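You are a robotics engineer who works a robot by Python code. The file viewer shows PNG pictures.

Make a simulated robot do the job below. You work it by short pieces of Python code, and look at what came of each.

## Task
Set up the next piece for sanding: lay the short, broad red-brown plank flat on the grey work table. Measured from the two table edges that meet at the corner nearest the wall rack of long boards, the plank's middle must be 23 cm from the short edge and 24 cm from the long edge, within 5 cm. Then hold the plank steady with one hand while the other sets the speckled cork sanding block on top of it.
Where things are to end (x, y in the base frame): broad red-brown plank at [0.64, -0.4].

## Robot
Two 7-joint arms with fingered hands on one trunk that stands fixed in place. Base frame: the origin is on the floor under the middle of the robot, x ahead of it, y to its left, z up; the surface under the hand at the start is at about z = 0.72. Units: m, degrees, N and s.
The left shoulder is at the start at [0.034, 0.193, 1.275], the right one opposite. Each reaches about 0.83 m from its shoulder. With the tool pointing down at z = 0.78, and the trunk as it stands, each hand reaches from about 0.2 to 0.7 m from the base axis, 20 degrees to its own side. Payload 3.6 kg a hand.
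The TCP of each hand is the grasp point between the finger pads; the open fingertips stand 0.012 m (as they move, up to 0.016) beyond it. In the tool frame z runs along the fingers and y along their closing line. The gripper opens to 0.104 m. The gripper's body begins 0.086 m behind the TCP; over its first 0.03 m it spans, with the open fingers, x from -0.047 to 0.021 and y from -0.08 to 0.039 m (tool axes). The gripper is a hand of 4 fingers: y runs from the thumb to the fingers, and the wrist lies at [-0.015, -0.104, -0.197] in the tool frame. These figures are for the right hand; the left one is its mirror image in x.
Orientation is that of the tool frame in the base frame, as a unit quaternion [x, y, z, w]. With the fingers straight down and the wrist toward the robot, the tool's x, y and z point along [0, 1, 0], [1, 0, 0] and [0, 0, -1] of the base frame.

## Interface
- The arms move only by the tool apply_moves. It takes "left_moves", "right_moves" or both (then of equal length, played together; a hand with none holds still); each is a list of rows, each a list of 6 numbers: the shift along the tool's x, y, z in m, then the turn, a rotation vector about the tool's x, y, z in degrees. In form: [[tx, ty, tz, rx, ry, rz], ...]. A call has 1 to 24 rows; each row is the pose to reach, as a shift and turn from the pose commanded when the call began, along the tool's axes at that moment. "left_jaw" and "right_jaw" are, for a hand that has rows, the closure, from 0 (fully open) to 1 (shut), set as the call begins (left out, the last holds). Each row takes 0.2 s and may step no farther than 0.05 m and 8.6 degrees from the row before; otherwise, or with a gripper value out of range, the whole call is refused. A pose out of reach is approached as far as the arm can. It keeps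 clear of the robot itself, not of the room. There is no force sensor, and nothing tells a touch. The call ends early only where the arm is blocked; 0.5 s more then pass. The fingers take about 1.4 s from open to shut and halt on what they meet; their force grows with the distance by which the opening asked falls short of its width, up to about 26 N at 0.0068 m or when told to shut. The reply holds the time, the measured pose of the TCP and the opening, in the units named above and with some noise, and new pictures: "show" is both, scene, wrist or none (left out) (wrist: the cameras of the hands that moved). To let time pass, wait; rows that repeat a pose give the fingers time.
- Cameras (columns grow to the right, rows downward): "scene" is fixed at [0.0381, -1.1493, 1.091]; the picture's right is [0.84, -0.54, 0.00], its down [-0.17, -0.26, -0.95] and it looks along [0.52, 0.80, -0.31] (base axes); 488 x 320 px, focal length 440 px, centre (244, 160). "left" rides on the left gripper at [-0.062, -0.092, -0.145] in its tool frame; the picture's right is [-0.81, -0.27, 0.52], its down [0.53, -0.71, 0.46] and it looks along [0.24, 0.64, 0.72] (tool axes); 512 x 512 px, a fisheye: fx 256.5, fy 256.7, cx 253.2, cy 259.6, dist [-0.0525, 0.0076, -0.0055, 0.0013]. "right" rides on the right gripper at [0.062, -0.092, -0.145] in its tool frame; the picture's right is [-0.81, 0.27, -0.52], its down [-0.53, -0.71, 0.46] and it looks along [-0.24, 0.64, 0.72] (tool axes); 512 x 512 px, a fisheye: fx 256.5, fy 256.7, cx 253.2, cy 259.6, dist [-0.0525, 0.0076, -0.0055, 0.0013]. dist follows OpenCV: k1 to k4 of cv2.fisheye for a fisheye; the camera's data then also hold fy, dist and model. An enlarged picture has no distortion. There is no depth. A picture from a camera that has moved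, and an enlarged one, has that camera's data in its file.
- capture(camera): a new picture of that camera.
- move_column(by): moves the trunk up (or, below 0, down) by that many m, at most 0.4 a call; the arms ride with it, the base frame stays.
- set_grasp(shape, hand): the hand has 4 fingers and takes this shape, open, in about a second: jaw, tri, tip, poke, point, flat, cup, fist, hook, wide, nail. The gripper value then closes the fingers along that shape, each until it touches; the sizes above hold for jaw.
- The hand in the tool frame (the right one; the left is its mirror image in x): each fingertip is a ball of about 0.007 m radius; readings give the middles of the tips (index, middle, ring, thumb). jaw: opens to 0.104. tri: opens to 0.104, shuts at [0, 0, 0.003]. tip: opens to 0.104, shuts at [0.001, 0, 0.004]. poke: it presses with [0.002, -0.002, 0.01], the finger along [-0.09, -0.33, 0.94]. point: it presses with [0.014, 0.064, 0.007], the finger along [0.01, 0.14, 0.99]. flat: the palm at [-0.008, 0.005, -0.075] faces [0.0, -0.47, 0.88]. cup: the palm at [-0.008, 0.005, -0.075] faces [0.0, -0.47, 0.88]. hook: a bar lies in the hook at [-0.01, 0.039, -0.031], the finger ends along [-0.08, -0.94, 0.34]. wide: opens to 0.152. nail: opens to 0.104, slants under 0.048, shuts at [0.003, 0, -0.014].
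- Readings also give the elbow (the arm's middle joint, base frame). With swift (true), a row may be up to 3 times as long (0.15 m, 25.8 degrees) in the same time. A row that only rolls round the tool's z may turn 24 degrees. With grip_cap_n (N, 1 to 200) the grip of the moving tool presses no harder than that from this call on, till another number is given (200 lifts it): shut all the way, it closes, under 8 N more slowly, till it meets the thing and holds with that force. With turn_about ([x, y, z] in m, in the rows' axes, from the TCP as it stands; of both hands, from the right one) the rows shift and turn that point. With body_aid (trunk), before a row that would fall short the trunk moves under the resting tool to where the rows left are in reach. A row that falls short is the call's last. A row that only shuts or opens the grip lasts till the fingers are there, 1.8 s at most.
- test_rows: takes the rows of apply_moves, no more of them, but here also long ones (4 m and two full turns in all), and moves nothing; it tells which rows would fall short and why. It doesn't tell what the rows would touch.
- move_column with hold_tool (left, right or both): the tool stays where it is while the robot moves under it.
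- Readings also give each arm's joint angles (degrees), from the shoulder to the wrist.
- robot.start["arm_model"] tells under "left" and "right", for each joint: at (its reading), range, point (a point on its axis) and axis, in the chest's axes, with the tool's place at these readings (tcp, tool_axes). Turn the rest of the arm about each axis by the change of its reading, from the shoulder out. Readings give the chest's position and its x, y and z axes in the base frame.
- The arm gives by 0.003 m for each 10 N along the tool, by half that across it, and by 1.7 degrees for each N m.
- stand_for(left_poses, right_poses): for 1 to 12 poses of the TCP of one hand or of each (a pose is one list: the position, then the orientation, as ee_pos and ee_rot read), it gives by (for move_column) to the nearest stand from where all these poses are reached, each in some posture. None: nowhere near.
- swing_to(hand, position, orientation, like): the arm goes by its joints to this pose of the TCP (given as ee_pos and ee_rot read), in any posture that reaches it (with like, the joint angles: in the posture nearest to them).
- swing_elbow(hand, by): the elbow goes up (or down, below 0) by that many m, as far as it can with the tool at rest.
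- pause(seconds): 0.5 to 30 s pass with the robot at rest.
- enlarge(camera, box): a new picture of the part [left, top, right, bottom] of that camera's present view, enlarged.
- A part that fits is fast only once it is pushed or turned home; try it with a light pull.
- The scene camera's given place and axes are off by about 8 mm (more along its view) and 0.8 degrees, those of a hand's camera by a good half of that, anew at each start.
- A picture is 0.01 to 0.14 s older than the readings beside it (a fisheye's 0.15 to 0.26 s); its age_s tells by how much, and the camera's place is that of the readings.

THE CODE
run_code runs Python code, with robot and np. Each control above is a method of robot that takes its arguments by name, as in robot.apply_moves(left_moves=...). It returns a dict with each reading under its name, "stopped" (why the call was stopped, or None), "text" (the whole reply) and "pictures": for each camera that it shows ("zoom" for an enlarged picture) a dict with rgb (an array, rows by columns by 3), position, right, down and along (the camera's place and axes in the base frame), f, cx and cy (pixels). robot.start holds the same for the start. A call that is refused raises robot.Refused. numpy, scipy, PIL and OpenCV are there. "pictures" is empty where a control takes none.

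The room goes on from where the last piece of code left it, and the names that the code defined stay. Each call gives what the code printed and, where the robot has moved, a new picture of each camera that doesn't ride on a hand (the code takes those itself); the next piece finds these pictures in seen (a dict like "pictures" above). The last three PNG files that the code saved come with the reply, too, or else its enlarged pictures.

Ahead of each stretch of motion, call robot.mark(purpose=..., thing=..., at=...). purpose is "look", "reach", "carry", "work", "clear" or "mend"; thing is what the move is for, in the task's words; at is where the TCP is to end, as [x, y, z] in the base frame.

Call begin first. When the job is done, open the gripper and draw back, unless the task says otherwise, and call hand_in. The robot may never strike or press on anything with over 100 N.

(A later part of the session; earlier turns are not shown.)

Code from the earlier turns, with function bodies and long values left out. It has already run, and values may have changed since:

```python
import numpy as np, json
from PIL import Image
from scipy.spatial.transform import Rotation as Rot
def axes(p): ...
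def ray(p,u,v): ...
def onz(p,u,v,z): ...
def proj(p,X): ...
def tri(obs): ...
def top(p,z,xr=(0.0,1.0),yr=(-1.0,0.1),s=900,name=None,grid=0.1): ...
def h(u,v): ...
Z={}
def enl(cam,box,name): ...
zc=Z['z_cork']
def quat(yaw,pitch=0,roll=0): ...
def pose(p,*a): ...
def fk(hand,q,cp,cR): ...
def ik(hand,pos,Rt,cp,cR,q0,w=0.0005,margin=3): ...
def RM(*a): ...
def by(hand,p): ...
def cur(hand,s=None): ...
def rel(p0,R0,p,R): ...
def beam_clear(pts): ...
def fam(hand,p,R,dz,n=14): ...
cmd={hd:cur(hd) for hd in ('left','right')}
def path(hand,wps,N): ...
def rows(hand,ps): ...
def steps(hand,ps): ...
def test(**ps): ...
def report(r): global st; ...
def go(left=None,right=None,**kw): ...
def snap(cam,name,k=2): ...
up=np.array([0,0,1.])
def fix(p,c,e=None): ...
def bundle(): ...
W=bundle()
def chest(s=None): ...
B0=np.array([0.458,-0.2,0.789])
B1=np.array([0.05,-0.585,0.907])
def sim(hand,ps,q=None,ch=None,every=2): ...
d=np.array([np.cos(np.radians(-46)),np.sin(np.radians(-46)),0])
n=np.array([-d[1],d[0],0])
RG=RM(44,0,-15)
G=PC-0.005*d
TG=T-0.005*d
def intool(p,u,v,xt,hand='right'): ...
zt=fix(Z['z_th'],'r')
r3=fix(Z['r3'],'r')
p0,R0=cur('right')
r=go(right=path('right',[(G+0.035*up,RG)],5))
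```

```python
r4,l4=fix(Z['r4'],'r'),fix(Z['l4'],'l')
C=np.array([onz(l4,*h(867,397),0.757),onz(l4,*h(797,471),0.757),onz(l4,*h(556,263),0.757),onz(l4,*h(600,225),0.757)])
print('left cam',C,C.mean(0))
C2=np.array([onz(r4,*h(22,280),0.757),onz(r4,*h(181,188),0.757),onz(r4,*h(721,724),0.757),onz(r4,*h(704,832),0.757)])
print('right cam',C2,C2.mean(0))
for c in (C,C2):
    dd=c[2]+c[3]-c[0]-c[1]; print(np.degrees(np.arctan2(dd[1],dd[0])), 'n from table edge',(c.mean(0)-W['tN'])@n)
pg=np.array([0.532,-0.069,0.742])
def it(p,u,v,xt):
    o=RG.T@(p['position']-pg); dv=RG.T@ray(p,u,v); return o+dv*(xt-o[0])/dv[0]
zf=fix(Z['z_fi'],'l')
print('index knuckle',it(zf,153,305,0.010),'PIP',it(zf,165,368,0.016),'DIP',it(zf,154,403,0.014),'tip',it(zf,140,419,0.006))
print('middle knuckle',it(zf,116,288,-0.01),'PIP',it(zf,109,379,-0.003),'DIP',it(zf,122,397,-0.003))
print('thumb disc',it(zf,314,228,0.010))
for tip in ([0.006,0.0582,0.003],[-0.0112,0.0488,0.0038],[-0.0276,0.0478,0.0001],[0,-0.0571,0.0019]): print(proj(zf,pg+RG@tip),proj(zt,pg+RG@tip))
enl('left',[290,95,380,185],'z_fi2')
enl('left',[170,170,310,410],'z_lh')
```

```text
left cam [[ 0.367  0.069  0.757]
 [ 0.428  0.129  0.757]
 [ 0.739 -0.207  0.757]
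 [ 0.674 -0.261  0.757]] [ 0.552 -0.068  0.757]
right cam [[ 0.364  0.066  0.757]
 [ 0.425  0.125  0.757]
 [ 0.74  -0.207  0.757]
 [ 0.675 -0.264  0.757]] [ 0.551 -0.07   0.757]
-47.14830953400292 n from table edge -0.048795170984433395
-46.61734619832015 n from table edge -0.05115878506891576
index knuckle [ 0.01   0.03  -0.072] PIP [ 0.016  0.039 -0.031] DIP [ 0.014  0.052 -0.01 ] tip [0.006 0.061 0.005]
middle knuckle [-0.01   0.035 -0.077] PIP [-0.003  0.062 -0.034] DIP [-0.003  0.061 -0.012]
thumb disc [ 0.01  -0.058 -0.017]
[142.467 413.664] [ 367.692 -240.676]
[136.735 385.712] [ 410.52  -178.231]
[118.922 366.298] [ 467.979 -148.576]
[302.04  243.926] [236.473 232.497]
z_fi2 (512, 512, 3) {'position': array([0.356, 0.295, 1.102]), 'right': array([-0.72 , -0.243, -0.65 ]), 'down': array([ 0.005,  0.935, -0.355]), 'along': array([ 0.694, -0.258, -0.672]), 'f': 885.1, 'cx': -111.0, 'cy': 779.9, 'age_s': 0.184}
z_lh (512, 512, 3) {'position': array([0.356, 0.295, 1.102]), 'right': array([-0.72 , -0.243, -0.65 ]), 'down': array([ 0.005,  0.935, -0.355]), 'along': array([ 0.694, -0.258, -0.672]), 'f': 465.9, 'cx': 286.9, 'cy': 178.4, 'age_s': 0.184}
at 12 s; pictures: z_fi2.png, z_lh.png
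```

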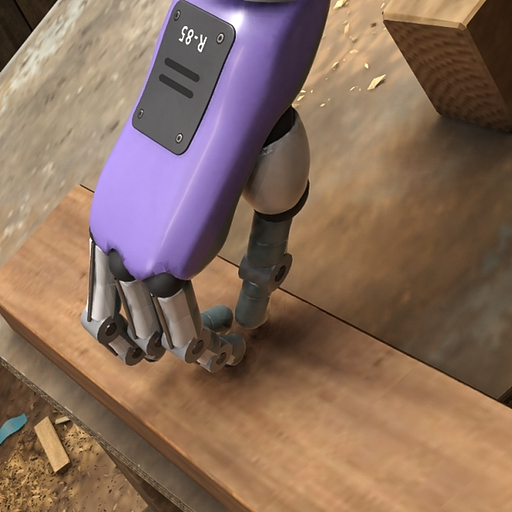

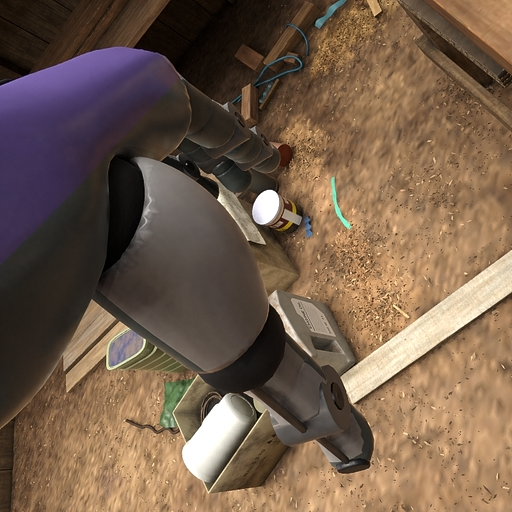

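```python
th=-46.8
d=np.array([np.cos(np.radians(th)),np.sin(np.radians(th)),0]); n=np.array([-d[1],d[0],0])
PC=np.array([0.5515,-0.069,0.746])
RG2=RM(th+90,0,0); G2=PC-0.006*d
pa=path('right',[(G2+0.036*up,RG2)],7)
keep=cmd['right']; cmd['right']=pa[-1]; pb=path('right',[(G2,RG2)],4); cmd['right']=keep
test(right=pa+pb)
q=sim('right',pa+pb,every=5)
def chest_at(dz):
    # guess: pitch and forward shift go on as seen in the first 0.1 m
    k=-dz/0.1; a=np.radians(15.6+12.7*k**0.85)
    return np.array([0.0133+0.0394*k**0.8,0,1.2805+dz*1.04]),Rot.from_euler('y',a).as_matrix()
for dz in (-0.1,-0.2,-0.25):
    print(dz,chest_at(dz)[0])
    sim('right',[(G2+a*d+b*n,RG2) for a,b in ((0,0),(0.1,-0.04),(0.2,-0.07),(0.305,-0.08),(0.305,-0.166))],q,chest_at(dz),1)
```

```text
right max step (np.float64(0.011), np.float64(2.7))
every row is in reach
right fingertips at the last pose, as now bent (base frame): [[0.552, -0.052, 0.743], [0.558, -0.07, 0.743], [0.587, -0.064, 0.747], [0.54, -0.072, 0.744]]
0 [ 0.533 -0.072  0.775] e 0.000 [ 53.  23. -38. 102.  24. -69.  -7.] elbow [ 0.214 -0.296  0.908] clear 0.118
5 [ 0.546 -0.065  0.781] e 0.000 [ 57.  21. -33.  94.  38. -70. -10.] elbow [ 0.234 -0.29   0.918] clear 0.120
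10 [ 0.547 -0.065  0.746] e 0.000 [ 55.  20. -34.  89.  39. -65. -13.] elbow [ 0.228 -0.284  0.912] clear 0.122
-0.1 [0.053 0.    1.176]
0 [ 0.547 -0.065  0.746] e 0.000 [ 55.  20. -34.  89.  39. -65. -13.] elbow [ 0.228 -0.284  0.912] clear 0.122
1 [ 0.587 -0.165  0.746] e 0.000 [ 59.  26. -27.  77.  52. -63. -29.] elbow [ 0.24  -0.319  0.936] clear 0.112
2 [ 0.633 -0.258  0.746] e 0.000 [ 70.  27. -23.  52.  62. -63. -51.] elbow [ 0.28  -0.323  0.974] clear 0.139
3 [ 0.698 -0.342  0.746] e 0.023 [ 90.  22. -18.  11.  65. -54. -78.] elbow [ 0.342 -0.301  1.054] clear 0.215
4 [ 0.635 -0.401  0.746] e 0.008 [ 88.  29. -14.  11.  67. -63. -85.] elbow [ 0.323 -0.338  1.052] clear 0.209
-0.2 [0.082 0.    1.073]
0 [ 0.547 -0.065  0.746] e 0.000 [ 69.  22. -29. 107.  40. -83.  -4.] elbow [ 0.268 -0.297  0.818] clear 0.057
1 [ 0.587 -0.165  0.746] e 0.000 [ 70.  30. -21.  97.  52. -80. -18.] elbow [ 0.266 -0.339  0.84 ] clear 0.026
2 [ 0.633 -0.258  0.746] e 0.000 [ 78.  33. -17.  77.  60. -79. -35.] elbow [ 0.287 -0.355  0.871] clear 0.033
3 [ 0.698 -0.342  0.746] e 0.000 [101.  28. -17.  31.  61. -74. -63.] elbow [ 0.358 -0.332  0.955] clear 0.132
4 [ 0.635 -0.401  0.746] e 0.000 [ 86.  39. -11.  51.  67. -81. -59.] elbow [ 0.298 -0.386  0.916] clear 0.078
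-0.25 [0.095 0.    1.02 ]
0 [ 0.547 -0.065  0.746] e 0.000 [ 77.  22. -27. 113.  43. -92.   0.] elbow [ 0.297 -0.297  0.778] clear 0.036
1 [ 0.587 -0.165  0.746] e 0.000 [ 78.  30. -18. 103.  53. -89. -14.] elbow [ 0.289 -0.341  0.797] clear 0.004
2 [ 0.633 -0.258  0.746] e 0.000 [ 84.  34. -13.  84.  60. -86. -30.] elbow [ 0.303 -0.362  0.827] clear 0.014
3 [ 0.698 -0.342  0.746] e 0.000 [103.  32. -15.  46.  60. -83. -53.] elbow [ 0.356 -0.35   0.895] clear 0.077
4 [ 0.635 -0.401  0.746] e 0.000 [ 91.  42.  -8.  61.  66. -88. -53.] elbow [ 0.303 -0.398  0.869] clear 0.041
at 12 s; pictures: scene
```

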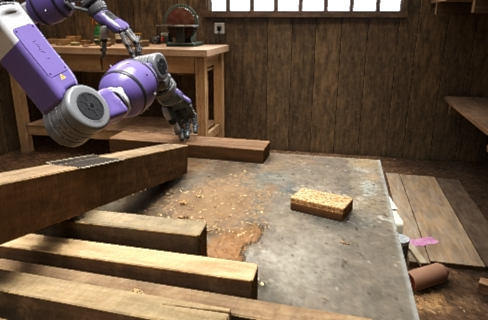

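```python
robot.mark(purpose='mend',thing='broad red-brown plank',at=[float(x) for x in G2])
r=go(right=pa+pb,right_jaw=0.18); print(r['right_fingertips'])
p1=cur('right')[0]
if r['stopped'] is None and np.linalg.norm(p1-G2)<0.005:
    r=go(right=[(G2,RG2)],right_jaw=1.0); print(r['right_fingertips'])
snap('right','r5'); enl('left',[285,100,385,200],'z_fi5'); enl('right',[180,320,290,430],'z_th5')
Z['s5']=robot.enlarge(camera='scene',box=[180,115,280,180])['pictures']['zoom']
```

```text
stopped: None t 14.8
left [0.479 0.28  0.97 ] err [-0.001  0.     0.   ] rot err [0.1 0.1 0. ] w 0.1039 elbow [0.1562, 0.4776, 1.0686] q [57.7, 67.0, -16.8, 117.4, 79.9, -73.6, -19.0]
right [ 0.546 -0.065  0.748] err [-0.001 -0.     0.002] rot err [-0.2 -0.2 -0.2] w 0.124 elbow [0.2303, -0.2842, 0.9129] q [55.6, 20.2, -33.7, 89.1, 38.6, -65.2, -12.3]
chest [0.0527, 0.0004, 1.1764] [0.8805, 0.0, -0.4741] [-0.398, 0.138]
[[0.0063, 0.0693, -0.0046], [-0.0116, 0.0686, -0.0014], [-0.027, 0.0698, -0.006], [0.0003, -0.0689, -0.0039]]
stopped: None t 16.7
left [0.479 0.28  0.971] err [-0.001  0.     0.   ] rot err [0.1 0.  0. ] w 0.1039 elbow [0.1562, 0.4776, 1.0686] q [57.7, 67.0, -16.8, 117.4, 79.9, -73.6, -19.0]
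right [ 0.547 -0.066  0.749] err [-0.    -0.001  0.003] rot err [-0.2 -0.1 -0.1] w 0.0894 elbow [0.2296, -0.2866, 0.9133] q [55.7, 20.2, -33.7, 89.2, 38.7, -65.4, -12.3]
chest [0.0526, 0.0004, 1.1764] [0.8805, 0.0, -0.474] [-0.398, 0.138]
[[0.0067, 0.0517, 0.0051], [-0.0109, 0.0482, 0.0037], [-0.027, 0.0501, -0.0002], [0.0003, -0.0488, 0.0035]]
z_fi5 (512, 512, 3) {'position': array([0.356, 0.295, 1.102]), 'right': array([-0.72 , -0.243, -0.65 ]), 'down': array([ 0.005,  0.935, -0.355]), 'along': array([ 0.694, -0.258, -0.672]), 'f': 834.8, 'cx': -91.3, 'cy': 711.0, 'age_s': 0.166}
z_th5 (512, 512, 3) {'position': array([ 0.439, -0.083,  0.893]), 'right': array([ 0.755, -0.401,  0.52 ]), 'down': array([-0.157, -0.879, -0.45 ]), 'along': array([ 0.637,  0.258, -0.726]), 'f': 848.9, 'cx': 335.0, 'cy': -204.5, 'age_s': 0.199}
at 17 s; pictures: scene, r5.png, z_fi5.png, z_th5.png
```

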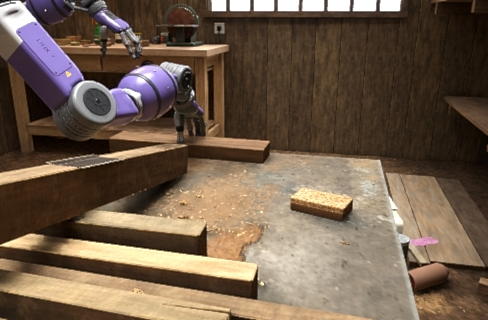

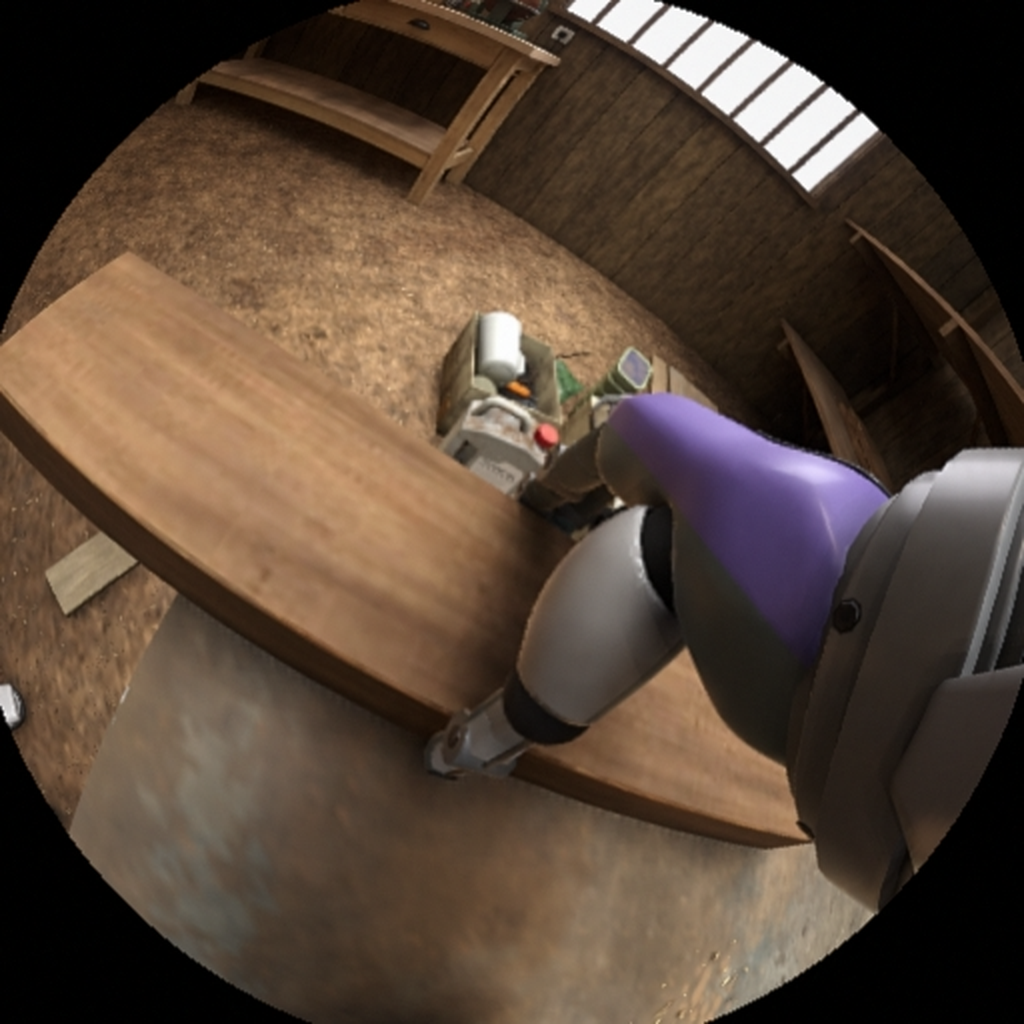

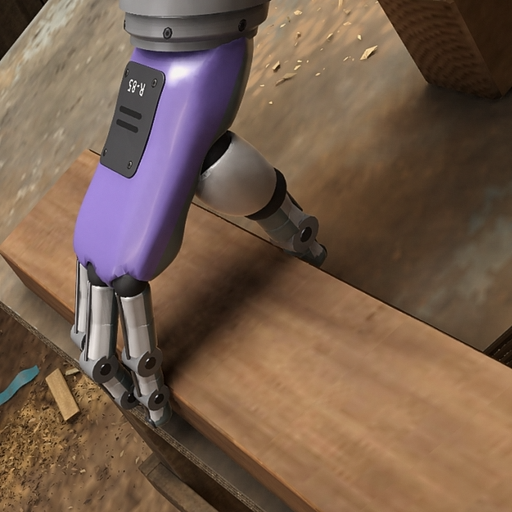

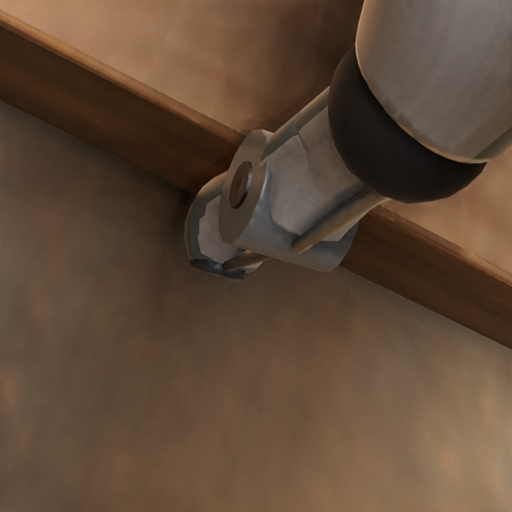

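```python
robot.mark(purpose='carry',thing='broad red-brown plank',at=[0.64,-0.40,0.746])
r=go(right=path('right',[(G2+0.012*up,RG2)],4)); print(r['right_fingertips'])
snap('right','r6')
Z['s6']=robot.enlarge(camera='scene',box=[180,115,280,180])['pictures']['zoom']
Image.fromarray(np.vstack([Z['s5']['rgb'],Z['s6']['rgb']])).save('cmp.png')
Image.fromarray(np.hstack([Z['r5']['rgb'],Z['r6']['rgb'],np.clip(np.abs(Z['r5']['rgb'].astype(int)-Z['r6']['rgb'])*3,0,255).astype(np.uint8)])).save('cmp2.png')
```

```text
stopped: None t 18.0
left [0.48 0.28 0.97] err [0. 0. 0.] rot err [0.1 0.1 0. ] w 0.1039 elbow [0.1596, 0.4767, 1.0694] q [57.8, 67.0, -16.8, 117.4, 79.9, -73.7, -19.0]
right [ 0.547 -0.064  0.758] err [ 0.     0.001 -0.   ] rot err [-0.2  0.1  0.1] w 0.0878 elbow [0.2309, -0.2884, 0.9145] q [56.2, 20.5, -33.5, 90.6, 39.0, -66.9, -11.7]
chest [0.0546, -0.0003, 1.176] [0.8801, 0.0, -0.4748] [-0.398, 0.138]
[[0.0068, 0.0495, 0.0049], [-0.0109, 0.0482, 0.0037], [-0.0278, 0.0482, -0.0004], [0.0008, -0.0488, 0.0038]]
at 18 s; pictures: scene, r6.png, cmp.png, cmp2.png
```

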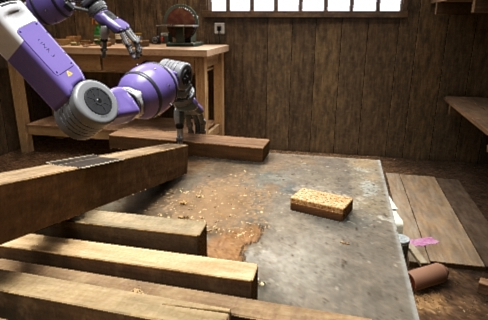

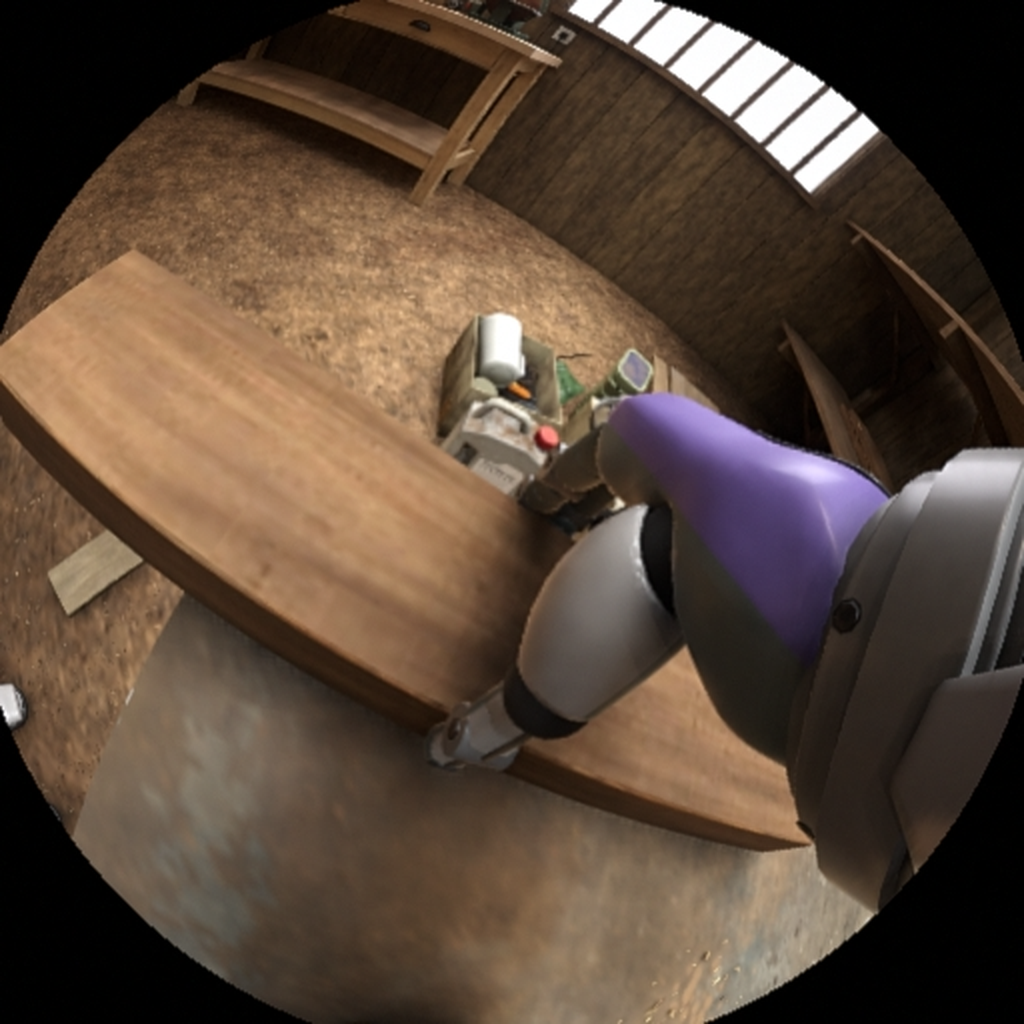

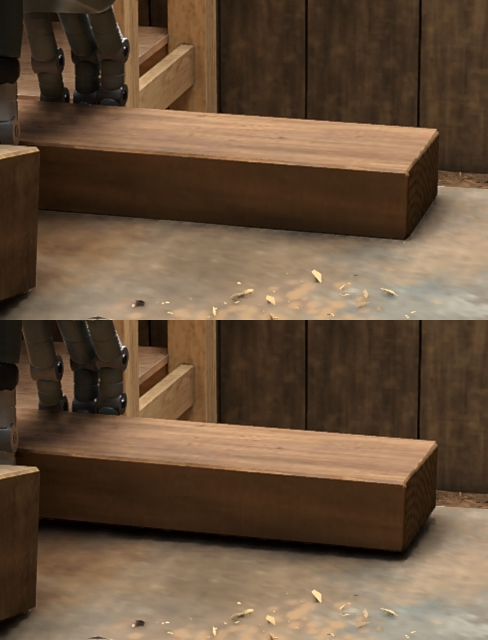

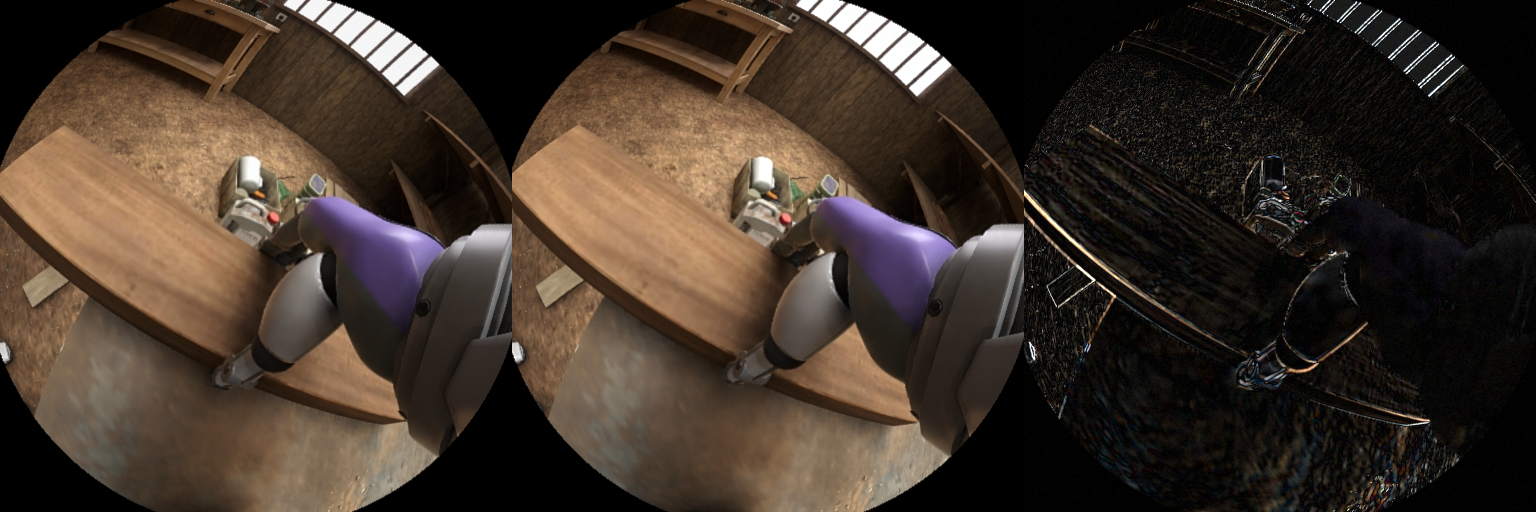

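```python
HS=np.array([[0,-0.06,0.002,0.009],[0,-0.062,-0.017,0.011],[0,-0.046,-0.043,0.014],[0,-0.035,-0.07,0.022],
 [0.006,0.06,0.003,0.009],[0.008,0.06,-0.015,0.010],[0.008,0.052,-0.035,0.011],[0.009,0.042,-0.053,0.011],[0.01,0.03,-0.072,0.012],
 [-0.011,0.06,0.003,0.009],[-0.011,0.066,-0.035,0.011],[-0.028,0.06,0,0.009],[-0.03,0.062,-0.032,0.011],[-0.035,0.03,-0.072,0.012],
 [0,0.015,-0.09,0.022],[-0.025,0.015,-0.09,0.022],[0,-0.015,-0.105,0.022],[-0.025,-0.015,-0.105,0.022],[0,-0.04,-0.118,0.022],[-0.025,-0.04,-0.118,0.022],
 [-0.015,-0.065,-0.145,0.042],[-0.015,-0.104,-0.197,0.055],[0.062,-0.092,-0.145,0.024]])
def hs(hand,p,R):
    H=HS.copy()
    if hand=='left': H[:,0]*=-1
    return p+H[:,:3]@R.T,H[:,3]
bu=(B1-B0)/np.linalg.norm(B1-B0); bv=np.cross(up,bu); bv/=np.linalg.norm(bv); bw=np.cross(bu,bv)
def dbeam(X):
    X=np.atleast_2d(X)-B0; a=np.stack([X@bu,X@bv,X@bw],1)
    return np.linalg.norm(np.maximum(0,np.maximum(np.array([0,-0.027,-0.07])-a,a-np.array([0.7,0.027,0]))),axis=1)
def armpts(pts):
    t=np.linspace(0,1,10)[:,None]
    return np.vstack([pts[1]+(pts[3]-pts[1])*t,pts[3]+(pts[5]-pts[3])*t])
def dn(th): 
    d=np.array([np.cos(np.radians(th)),np.sin(np.radians(th)),0]); return d,np.array([-d[1],d[0],0])
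def rect(c,th,l=0.226,w=0.044):
    d,n=dn(th); t=np.linspace(-1,1,41)[:,None]
    return np.vstack([c+d*l*t+n*w,c+d*l*t-n*w,c+d*l+n*w*t,c-d*l+n*w*t])
zcf=fix(zc,'s')
CK=np.array([onz(zcf,*uv,0.7215) for uv in ((86,197),(341,255),(391,200))]); CK=np.vstack([CK,CK[0]+CK[2]-CK[1]]); print('cork',CK,CK.mean(0))
ckc=CK.mean(0); e=CK[1]-CK[0]; ckth=np.degrees(np.arctan2(e[1],e[0])); print(ckth,np.linalg.norm(e),np.linalg.norm(CK[2]-CK[1]))
print([onz(zcf,345,192,z) for z in (0.748,0.751,0.754)])
ckr=rect(ckc,ckth,0.055,0.031)
T=np.array([0.644,-0.403,0.7215])
for th in (-47,-52,-56,-60):
    pr_=rect(T+0.02*up,th); print(th,'beam gap %.3f'%dbeam(pr_).min(),'cork gap %.3f'%np.linalg.norm(rect(T,th)[:,None]-ckr,axis=2).min())
for dz in (-0.15,-0.2):
  for th in (-47,-56):
    d_,n_=dn(th)
    for skew,roll,d0 in ((0,30,-0.17),(12,30,-0.17),(20,30,-0.17),(20,20,-0.185),(12,20,-0.185),(20,40,-0.15)):
        Rl=Rot.from_rotvec(-n_*np.radians(roll)).as_matrix()@RM(th-90+skew)
        p=T+d0*d_; p[2]=0.746
        q,e,ea,pts=ik('left',p,Rl,*chest_at(dz),np.array([80,-10,-50,40,80,-60,-110.]),margin=1)
        X,rr=hs('left',p,Rl)
        print(dz,th,skew,roll,d0,'e %.3f/%.0f'%(e,ea),np.round(q),'hand-beam %.3f'%(dbeam(X)-rr).min(),'arm-beam %.3f'%(dbeam(armpts(pts))-0.05).min())
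Z['s7']=robot.enlarge(camera='scene',box=[180,115,280,180])['pictures']['zoom']
Image.fromarray(np.vstack([Z['s6']['rgb'],Z['s7']['rgb']])).save('cmp.png')
```

```text
cork [[ 0.55  -0.53   0.722]
 [ 0.6   -0.623  0.722]
 [ 0.653 -0.597  0.722]
 [ 0.603 -0.504  0.722]] [ 0.601 -0.564  0.722]
-61.754723112464035 0.10567022639224238 0.05898755005146926
[array([ 0.599, -0.623,  0.748]), array([ 0.594, -0.628,  0.751]), array([ 0.589, -0.633,  0.754])]
-47 beam gap 0.022 cork gap 0.053
-52 beam gap 0.019 cork gap 0.049
-56 beam gap 0.018 cork gap 0.045
-60 beam gap 0.024 cork gap 0.041
-0.15 -47 0 30 -0.17 e 0.002/1 [ 101.  -22.  -90.   25.  119.  -53. -119.] hand-beam 0.022 arm-beam 0.119
-0.15 -47 12 30 -0.17 e 0.000/0 [  88.  -19.  -56.   36.   80.  -56. -104.] hand-beam 0.026 arm-beam 0.111
-0.15 -47 20 30 -0.17 e 0.000/0 [ 83. -17. -52.  43.  73. -54. -96.] hand-beam 0.024 arm-beam 0.104
-0.15 -47 20 20 -0.185 e 0.000/0 [ 88. -19. -55.  38.  75. -60. -88.] hand-beam 0.023 arm-beam 0.118
-0.15 -47 12 20 -0.185 e 0.000/0 [  98.  -22.  -76.   26.  102.  -58. -101.] hand-beam 0.027 arm-beam 0.124
-0.15 -47 20 40 -0.15 e 0.000/0 [  81.  -17.  -52.   41.   81.  -46. -109.] hand-beam 0.023 arm-beam 0.088
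-0.15 -56 0 30 -0.17 e 0.014/4 [ 102.  -22.  -90.   19.  124.  -60. -132.] hand-beam 0.023 arm-beam 0.141
-0.15 -56 12 30 -0.17 e 0.007/2 [ 101.  -22.  -90.   17.  130.  -57. -127.] hand-beam 0.029 arm-beam 0.138
-0.15 -56 20 30 -0.17 e 0.002/1 [ 100.  -22.  -89.   16.  132.  -55. -124.] hand-beam 0.033 arm-beam 0.135
-0.15 -56 20 20 -0.185 e 0.006/2 [ 102.  -22.  -90.   18.  125.  -59. -111.] hand-beam 0.032 arm-beam 0.144
-0.15 -56 12 20 -0.185 e 0.011/3 [ 103.  -22.  -90.   19.  123.  -62. -116.] hand-beam 0.028 arm-beam 0.146
-0.15 -56 20 40 -0.15 e 0.004/1 [  98.  -22.  -89.   15.  142.  -51. -138.] hand-beam 0.034 arm-beam 0.121
-0.2 -47 0 30 -0.17 e 0.000/0 [  97.  -19.  -55.   44.   75.  -68. -103.] hand-beam 0.022 arm-beam 0.119
-0.2 -47 12 30 -0.17 e 0.000/0 [ 91. -16. -53.  53.  71. -63. -90.] hand-beam 0.026 arm-beam 0.111
-0.2 -47 20 30 -0.17 e 0.000/0 [ 88. -14. -52.  59.  67. -59. -82.] hand-beam 0.024 arm-beam 0.104
-0.2 -47 20 20 -0.185 e 0.000/0 [ 92. -16. -53.  54.  68. -66. -76.] hand-beam 0.023 arm-beam 0.117
-0.2 -47 12 20 -0.185 e 0.000/0 [ 96. -18. -54.  47.  73. -69. -85.] hand-beam 0.027 arm-beam 0.123
-0.2 -47 20 40 -0.15 e 0.000/0 [ 84. -14. -50.  58.  69. -52. -93.] hand-beam 0.023 arm-beam 0.088
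-0.2 -56 0 30 -0.17 e 0.002/1 [ 113.  -22.  -90.   22.  125.  -66. -126.] hand-beam 0.023 arm-beam 0.145
-0.2 -56 12 30 -0.17 e 0.000/0 [  99.  -19.  -50.   35.   81.  -69. -110.] hand-beam 0.029 arm-beam 0.139
-0.2 -56 20 30 -0.17 e 0.000/0 [  95.  -16.  -49.   43.   79.  -65. -101.] hand-beam 0.033 arm-beam 0.134
-0.2 -56 20 20 -0.185 e 0.000/0 [100. -19. -52.  37.  79. -71. -95.] hand-beam 0.032 arm-beam 0.144
-0.2 -56 12 20 -0.185 e 0.000/0 [ 111.  -22.  -78.   22.  111.  -69. -108.] hand-beam 0.028 arm-beam 0.149
-0.2 -56 20 40 -0.15 e 0.000/0 [  92.  -17.  -46.   42.   82.  -60. -112.] hand-beam 0.034 arm-beam 0.121
at 18 s; pictures: cmp.png
```

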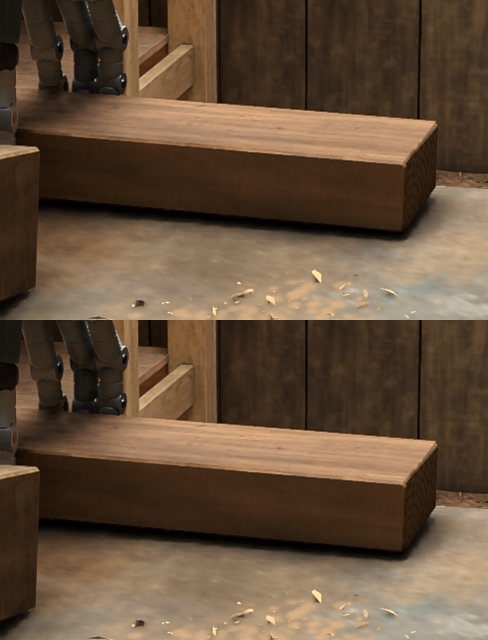

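```python
M1=G2+0.14*d-0.05*n; M1[2]=0.835
w0=G2+0.035*d-0.012*n; w0[2]=0.79
pr=path('right',[(w0,RG2),(M1,RG2)],12)
test(right=pr)
r=go(right=pr); print(r['right_fingertips'])
snap('right','r8'); snap('left','l8')
Image.fromarray(np.hstack([Z['r6']['rgb'],Z['r8']['rgb']])).save('cmp2.png')
```

```text
right max step (np.float64(0.018), np.float64(0.0))
every row is in reach
right fingertips at the last pose, as now bent (base frame): [[0.639, -0.163, 0.831], [0.65, -0.176, 0.832], [0.661, -0.188, 0.836], [0.57, -0.234, 0.832]]
stopped: None t 20.9
left [0.481 0.281 0.97 ] err [0.001 0.001 0.   ] rot err [0.1 0.1 0. ] w 0.1039 elbow [0.1602, 0.4756, 1.0675] q [57.7, 67.0, -16.8, 117.4, 79.9, -73.6, -19.0]
right [ 0.608 -0.2    0.835] err [0.001 0.001 0.   ] rot err [-0.1  0.   0.1] w 0.0878 elbow [0.2638, -0.3395, 0.9682] q [67.4, 30.7, -24.2, 80.2, 57.0, -73.9, -27.4]
chest [0.0546, -0.0004, 1.176] [0.8801, 0.0001, -0.4747] [-0.398, 0.138]
[[0.0068, 0.0495, 0.0049], [-0.0109, 0.0482, 0.0037], [-0.0278, 0.0482, -0.0004], [0.0001, -0.0481, 0.0035]]
at 21 s; pictures: scene, r8.png, l8.png, cmp2.png
```

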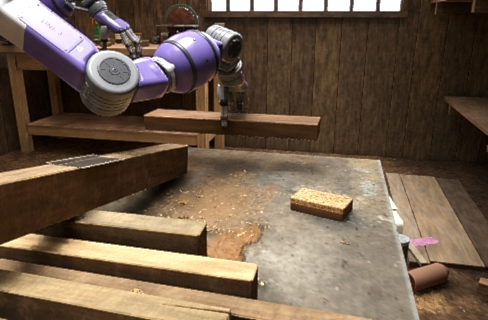

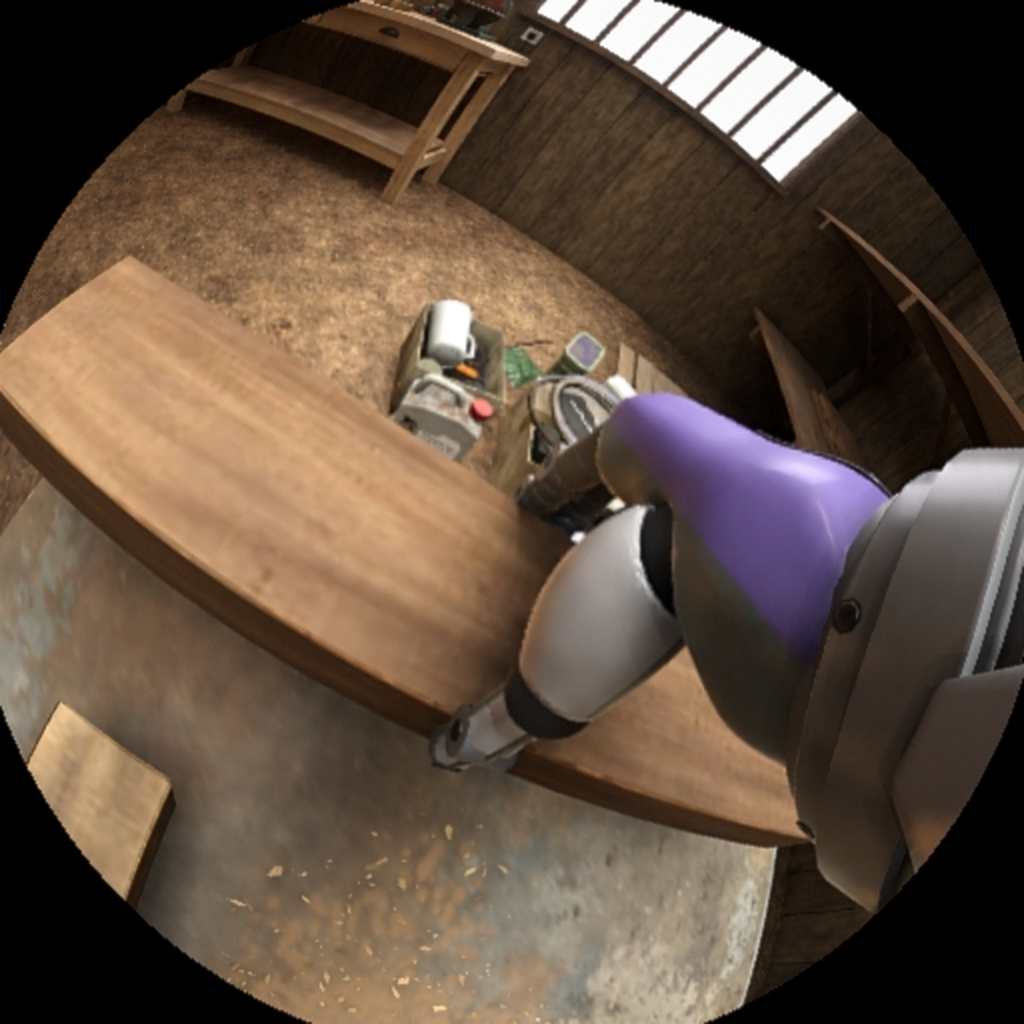

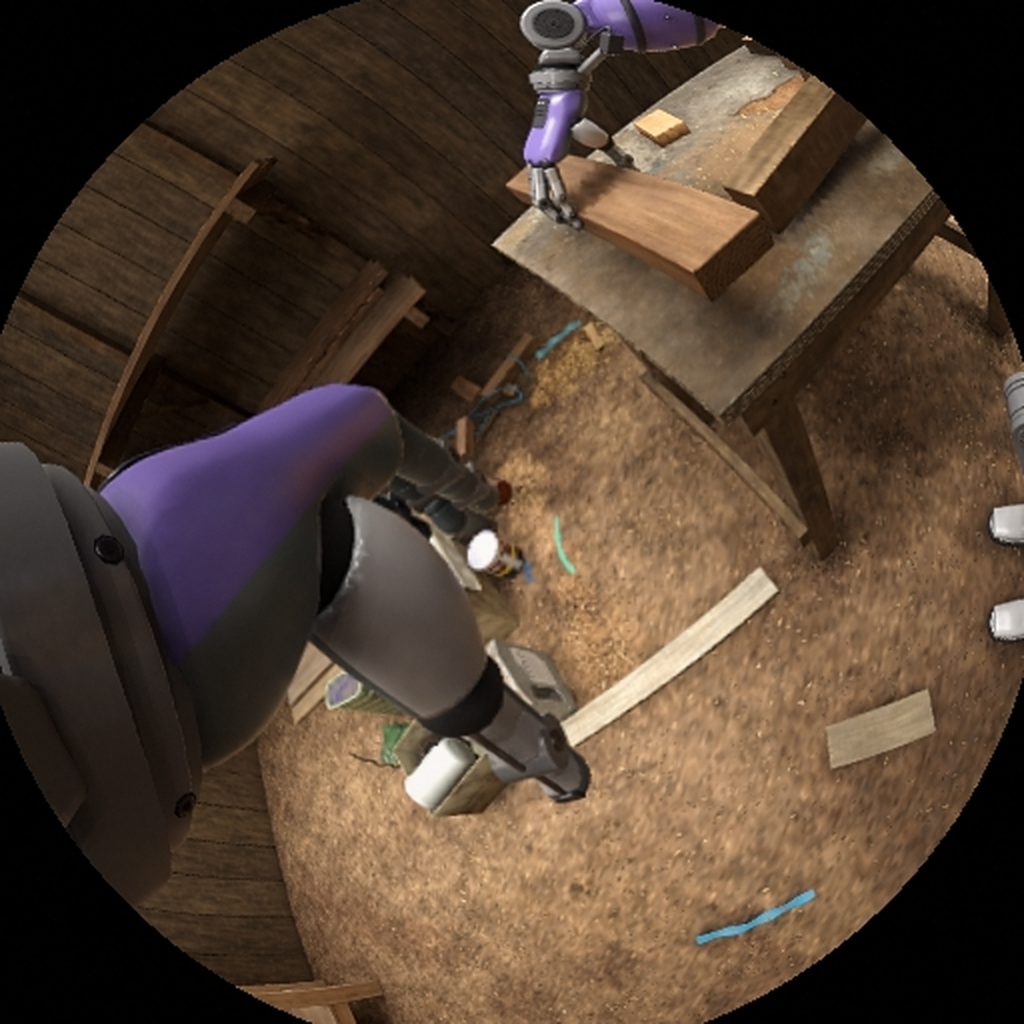

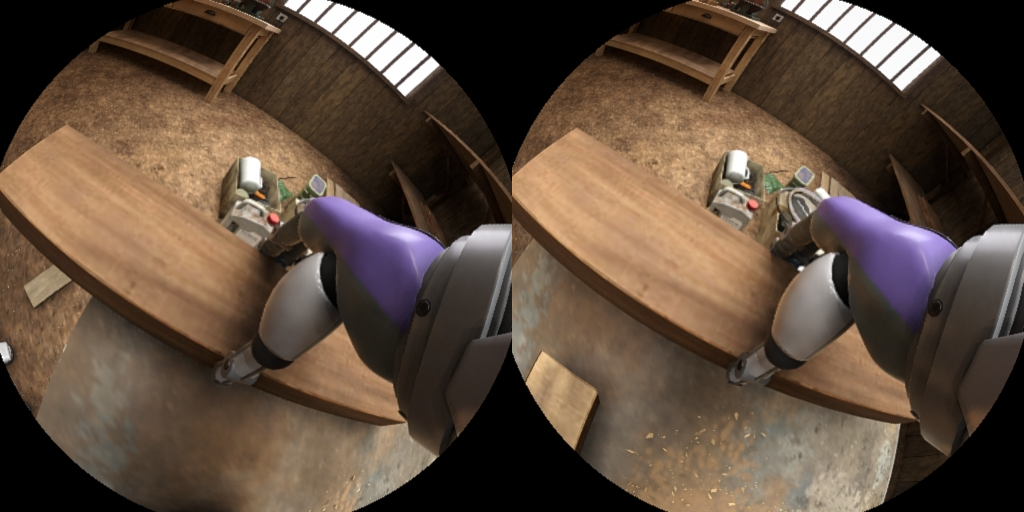

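```python
enl('left',[305,40,365,90],'z_ckL')
T=np.array([0.644,-0.403,0.749]); TG=T-0.006*d
A=TG.copy(); A[2]=0.852
w0=M1+(A-M1)*0.3; w0[2]=0.855
pr=path('right',[(w0,RG2),(A,RG2)],16)
th=-46.8
RL=Rot.from_rotvec(-n*np.radians(28)).as_matrix()@RM(th-90+12)
HL=T-0.17*d; HL[2]=0.745
LW=np.array([0.50,-0.06,0.975])
pl=path('left',[(LW,RL)],16)
test(left=pl,right=pr)
sim('right',pr,every=5); sim('left',pl,every=5)
for (a,Ra),(b,Rb) in list(zip(pl,pr))[::5]:
    X,r1_=hs('left',a,Ra); Y,r2_=hs('right',b,Rb)
    print('hands gap %.3f'%(np.linalg.norm(X[:,None]-Y,axis=2)-r1_[:,None]-r2_).min(),'left low z %.3f'%(X[:,2]-r1_).min(),'plank-beam %.3f'%dbeam(rect(b+0.006*d-0.028*up,th)).min())
```

```text
z_ckL (512, 512, 3) {'position': array([0.357, 0.295, 1.102]), 'right': array([-0.721, -0.243, -0.649]), 'down': array([ 0.004,  0.935, -0.354]), 'along': array([ 0.694, -0.258, -0.673]), 'f': 851.1, 'cx': -158.8, 'cy': 1209.5, 'age_s': 0.178}
left max step (np.float64(0.027), np.float64(6.1))
right max step (np.float64(0.016), np.float64(0.0))
every row is in reach
left fingertips at the last pose, as now bent (base frame): [[0.462, -0.104, 0.976], [0.474, -0.114, 0.983], [0.485, -0.121, 0.995], [0.535, -0.013, 0.968]]
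right fingertips at the last pose, as now bent (base frame): [[0.672, -0.36, 0.848], [0.683, -0.373, 0.849], [0.695, -0.386, 0.853], [0.605, -0.432, 0.849]]
0 [ 0.608 -0.207  0.838] e 0.000 [ 67.  31. -24.  80.  58. -74. -28.] elbow [ 0.265 -0.345  0.972] clear 0.132
5 [ 0.618 -0.266  0.855] e 0.000 [ 71.  35. -21.  73.  63. -76. -36.] elbow [ 0.269 -0.363  0.992] clear 0.147
10 [ 0.631 -0.344  0.854] e 0.000 [ 77.  37. -19.  56.  67. -77. -51.] elbow [ 0.282 -0.373  1.019] clear 0.174
15 [ 0.64  -0.399  0.852] e 0.000 [ 87.  36. -19.  34.  68. -77. -66.] elbow [ 0.307 -0.369  1.057] clear 0.216
0 [0.481 0.268 0.97 ] e 0.000 [ 58.  66. -17. 118.  80. -74. -20.] elbow [0.164 0.473 1.063] clear 0.617
5 [0.487 0.163 0.972] e 0.000 [ 67.  52. -26. 118.  81. -76. -34.] elbow [0.22  0.43  1.026] clear 0.548
10 [0.495 0.031 0.974] e 0.000 [ 77.  33. -37. 108.  84. -80. -56.] elbow [0.292 0.346 1.005] clear 0.460
15 [ 0.5   -0.06   0.975] e 0.000 [ 84.  18. -44.  94.  88. -82. -75.] elbow [0.333 0.272 1.013] clear 0.405
hands gap 0.394 left low z 0.958 plank-beam 0.064
hands gap 0.349 left low z 0.956 plank-beam 0.047
hands gap 0.297 left low z 0.956 plank-beam 0.033
hands gap 0.265 left low z 0.958 plank-beam 0.033
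at 21 s; pictures: scene, z_ckL.png
```

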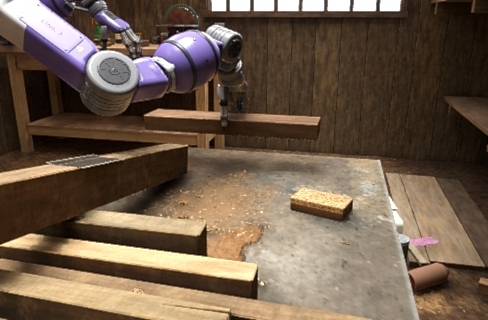

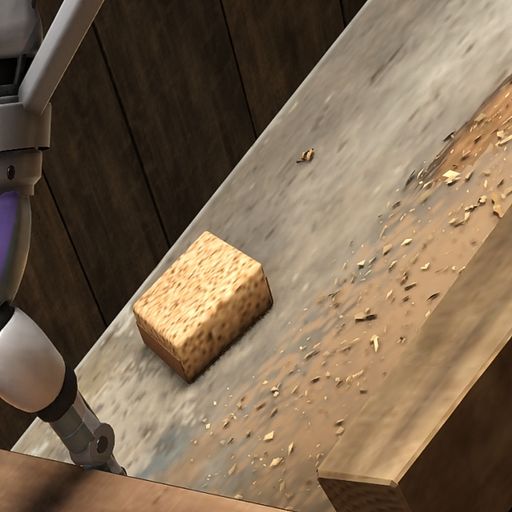

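```python
zk=fix(Z['z_ckL'],'l')
for nm,a,b in (('top far(+n)',(132,307),(397,138)),('top far(-n)',(207,231),(345,192)),('top near(-n)',(263,264),(87,136)),('top near(+n)',(180,348),(146,87)),('bot near(-n)',(273,303),(86,197))):
    print(nm,tri([(zk,*a),(zcf,*b)]))
r=go(left=pl,right=pr); print(r['right_fingertips'])
snap('right','r9'); snap('left','l9')
```

```text
top far(+n) (array([ 0.652, -0.598,  0.748]), [array([-1.5, -0.7]), array([-1.8,  2.6])])
top far(-n) (array([ 0.597, -0.624,  0.747]), [array([-1.7, -0.7]), array([-2.1,  2.8])])
top near(-n) (array([ 0.549, -0.529,  0.747]), [array([-2.2, -0.7]), array([-2.5,  2.9])])
top near(+n) (array([ 0.602, -0.501,  0.747]), [array([-2.8, -1.2]), array([-3.1,  4. ])])
bot near(-n) (array([ 0.549, -0.53 ,  0.721]), [array([-1.2, -0.2]), array([-1.3,  1.5])])
stopped: None t 25.0
left [ 0.5   -0.061  0.975] err [ 0.    -0.001 -0.   ] rot err [ 0.  -0.   0.1] w 0.1039 elbow [0.3323, 0.2729, 1.0123] q [84.0, 18.5, -43.8, 94.5, 87.6, -82.4, -74.7]
right [ 0.641 -0.399  0.852] err [ 0.001 -0.    -0.   ] rot err [-0.1  0.   0.1] w 0.0887 elbow [0.3066, -0.3675, 1.0554] q [87.7, 35.7, -19.0, 33.9, 67.5, -76.8, -66.0]
chest [0.0547, -0.0007, 1.176] [0.8801, 0.0002, -0.4748] [-0.398, 0.138]
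[[0.0068, 0.0495, 0.0049], [-0.0109, 0.0482, 0.0037], [-0.0266, 0.0492, 0.0016], [0.0001, -0.0481, 0.0035]]
at 25 s; pictures: scene, r9.png, l9.png
```

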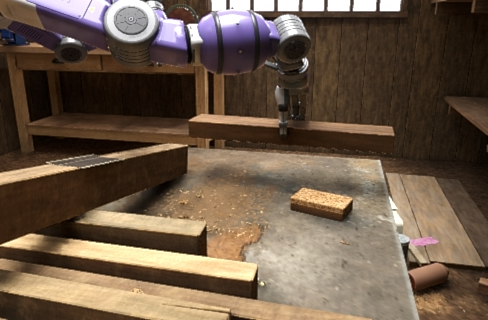

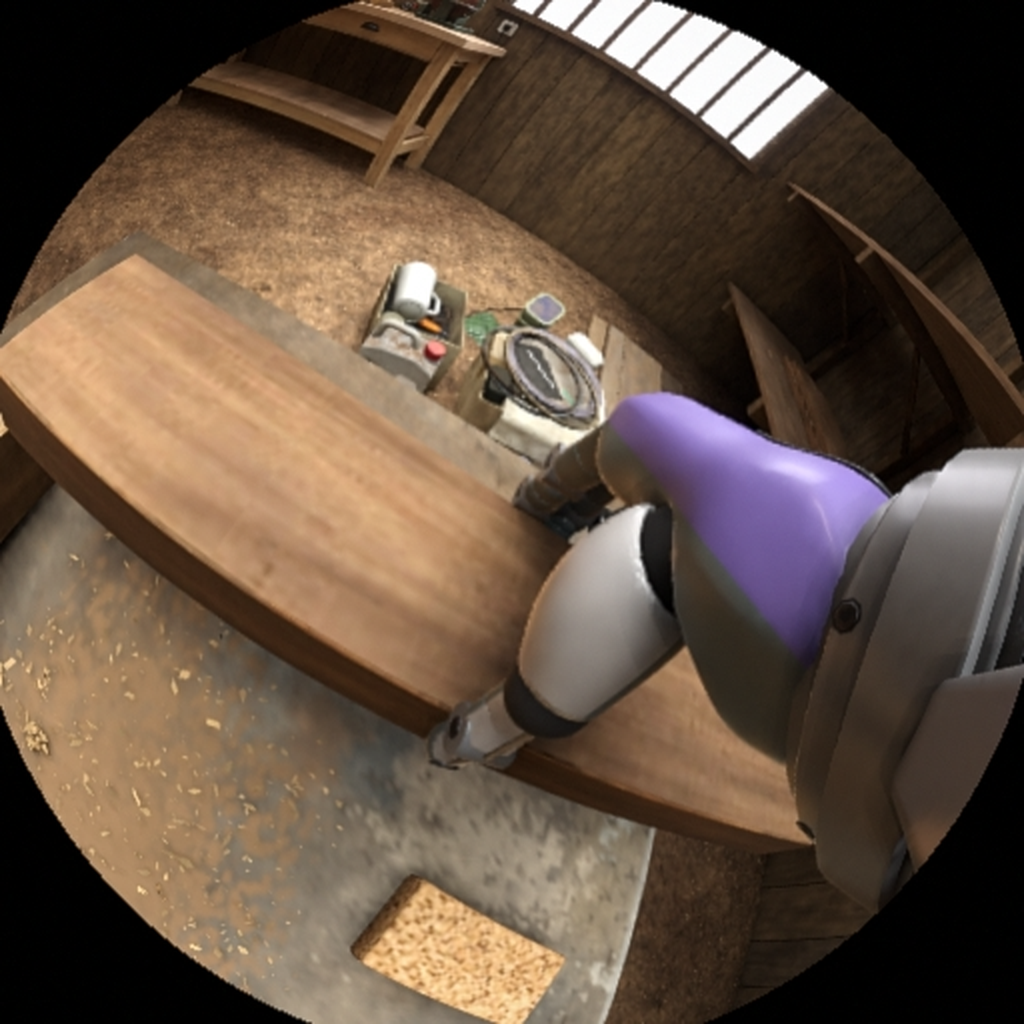

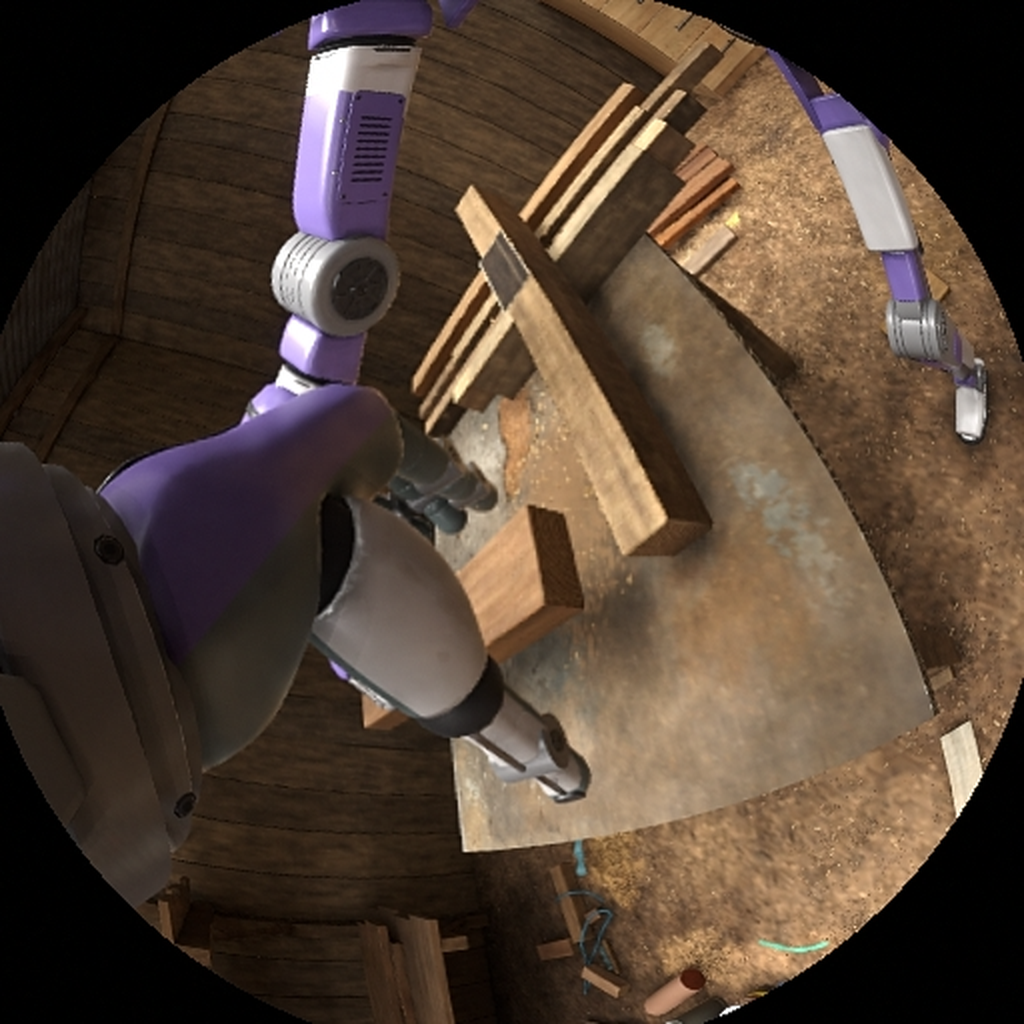

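```python
l9=fix(Z['l9'],'l'); r9=fix(Z['r9'],'r')
s9=fix(enl('scene',[170,100,410,180],'z_s9'),'s')
T0=np.array([0.644,-0.403,0])
def dnz(X): return np.array([(X-T0)@d,(X-T0)@n,X[2]])
print('plank near +n top',dnz(tri([(l9,*h(548,603)),(r9,*h(136,253))])[0]))
for uv,z in (((528,505),0.861),((548,603),0.861),((562,512),0.825),((583,608),0.825),((625,555),0.789),((669,520),0.789),((674,555),0.7215)): print(uv,dnz(onz(l9,*h(*uv),z)))
print('table corner',onz(l9,*h(463,852),0.7215),onz(l9,*h(935,718),0.7215))
print('cork top',[onz(r9,*h(*uv),0.748) for uv in ((420,877),(565,957),(358,958))])
```

```text
z_s9 (320, 488, 3) {'position': array([ 0.038, -1.149,  1.091]), 'right': array([ 0.84 , -0.542,  0.   ]), 'down': array([-0.168, -0.26 , -0.951]), 'along': array([ 0.516,  0.799, -0.309]), 'f': 893.8, 'cx': 150.5, 'cy': 200.7, 'age_s': 0.021}
plank near +n top [-0.228  0.05   0.856]
(528, 505) [-0.23  -0.034  0.861]
(548, 603) [-0.234  0.054  0.861]
(562, 512) [-0.228 -0.039  0.825]
(583, 608) [-0.229  0.051  0.825]
(625, 555) [-0.252  0.01   0.789]
(669, 520) [-0.303  0.009  0.789]
(674, 555) [-0.251 -0.005  0.722]
table corner [ 0.967 -0.401  0.722] [0.515 0.052 0.722]
cork top [array([ 0.601, -0.502,  0.748]), array([ 0.651, -0.601,  0.748]), array([ 0.549, -0.53 ,  0.748])]
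at 25 s; pictures: z_s9.png
```

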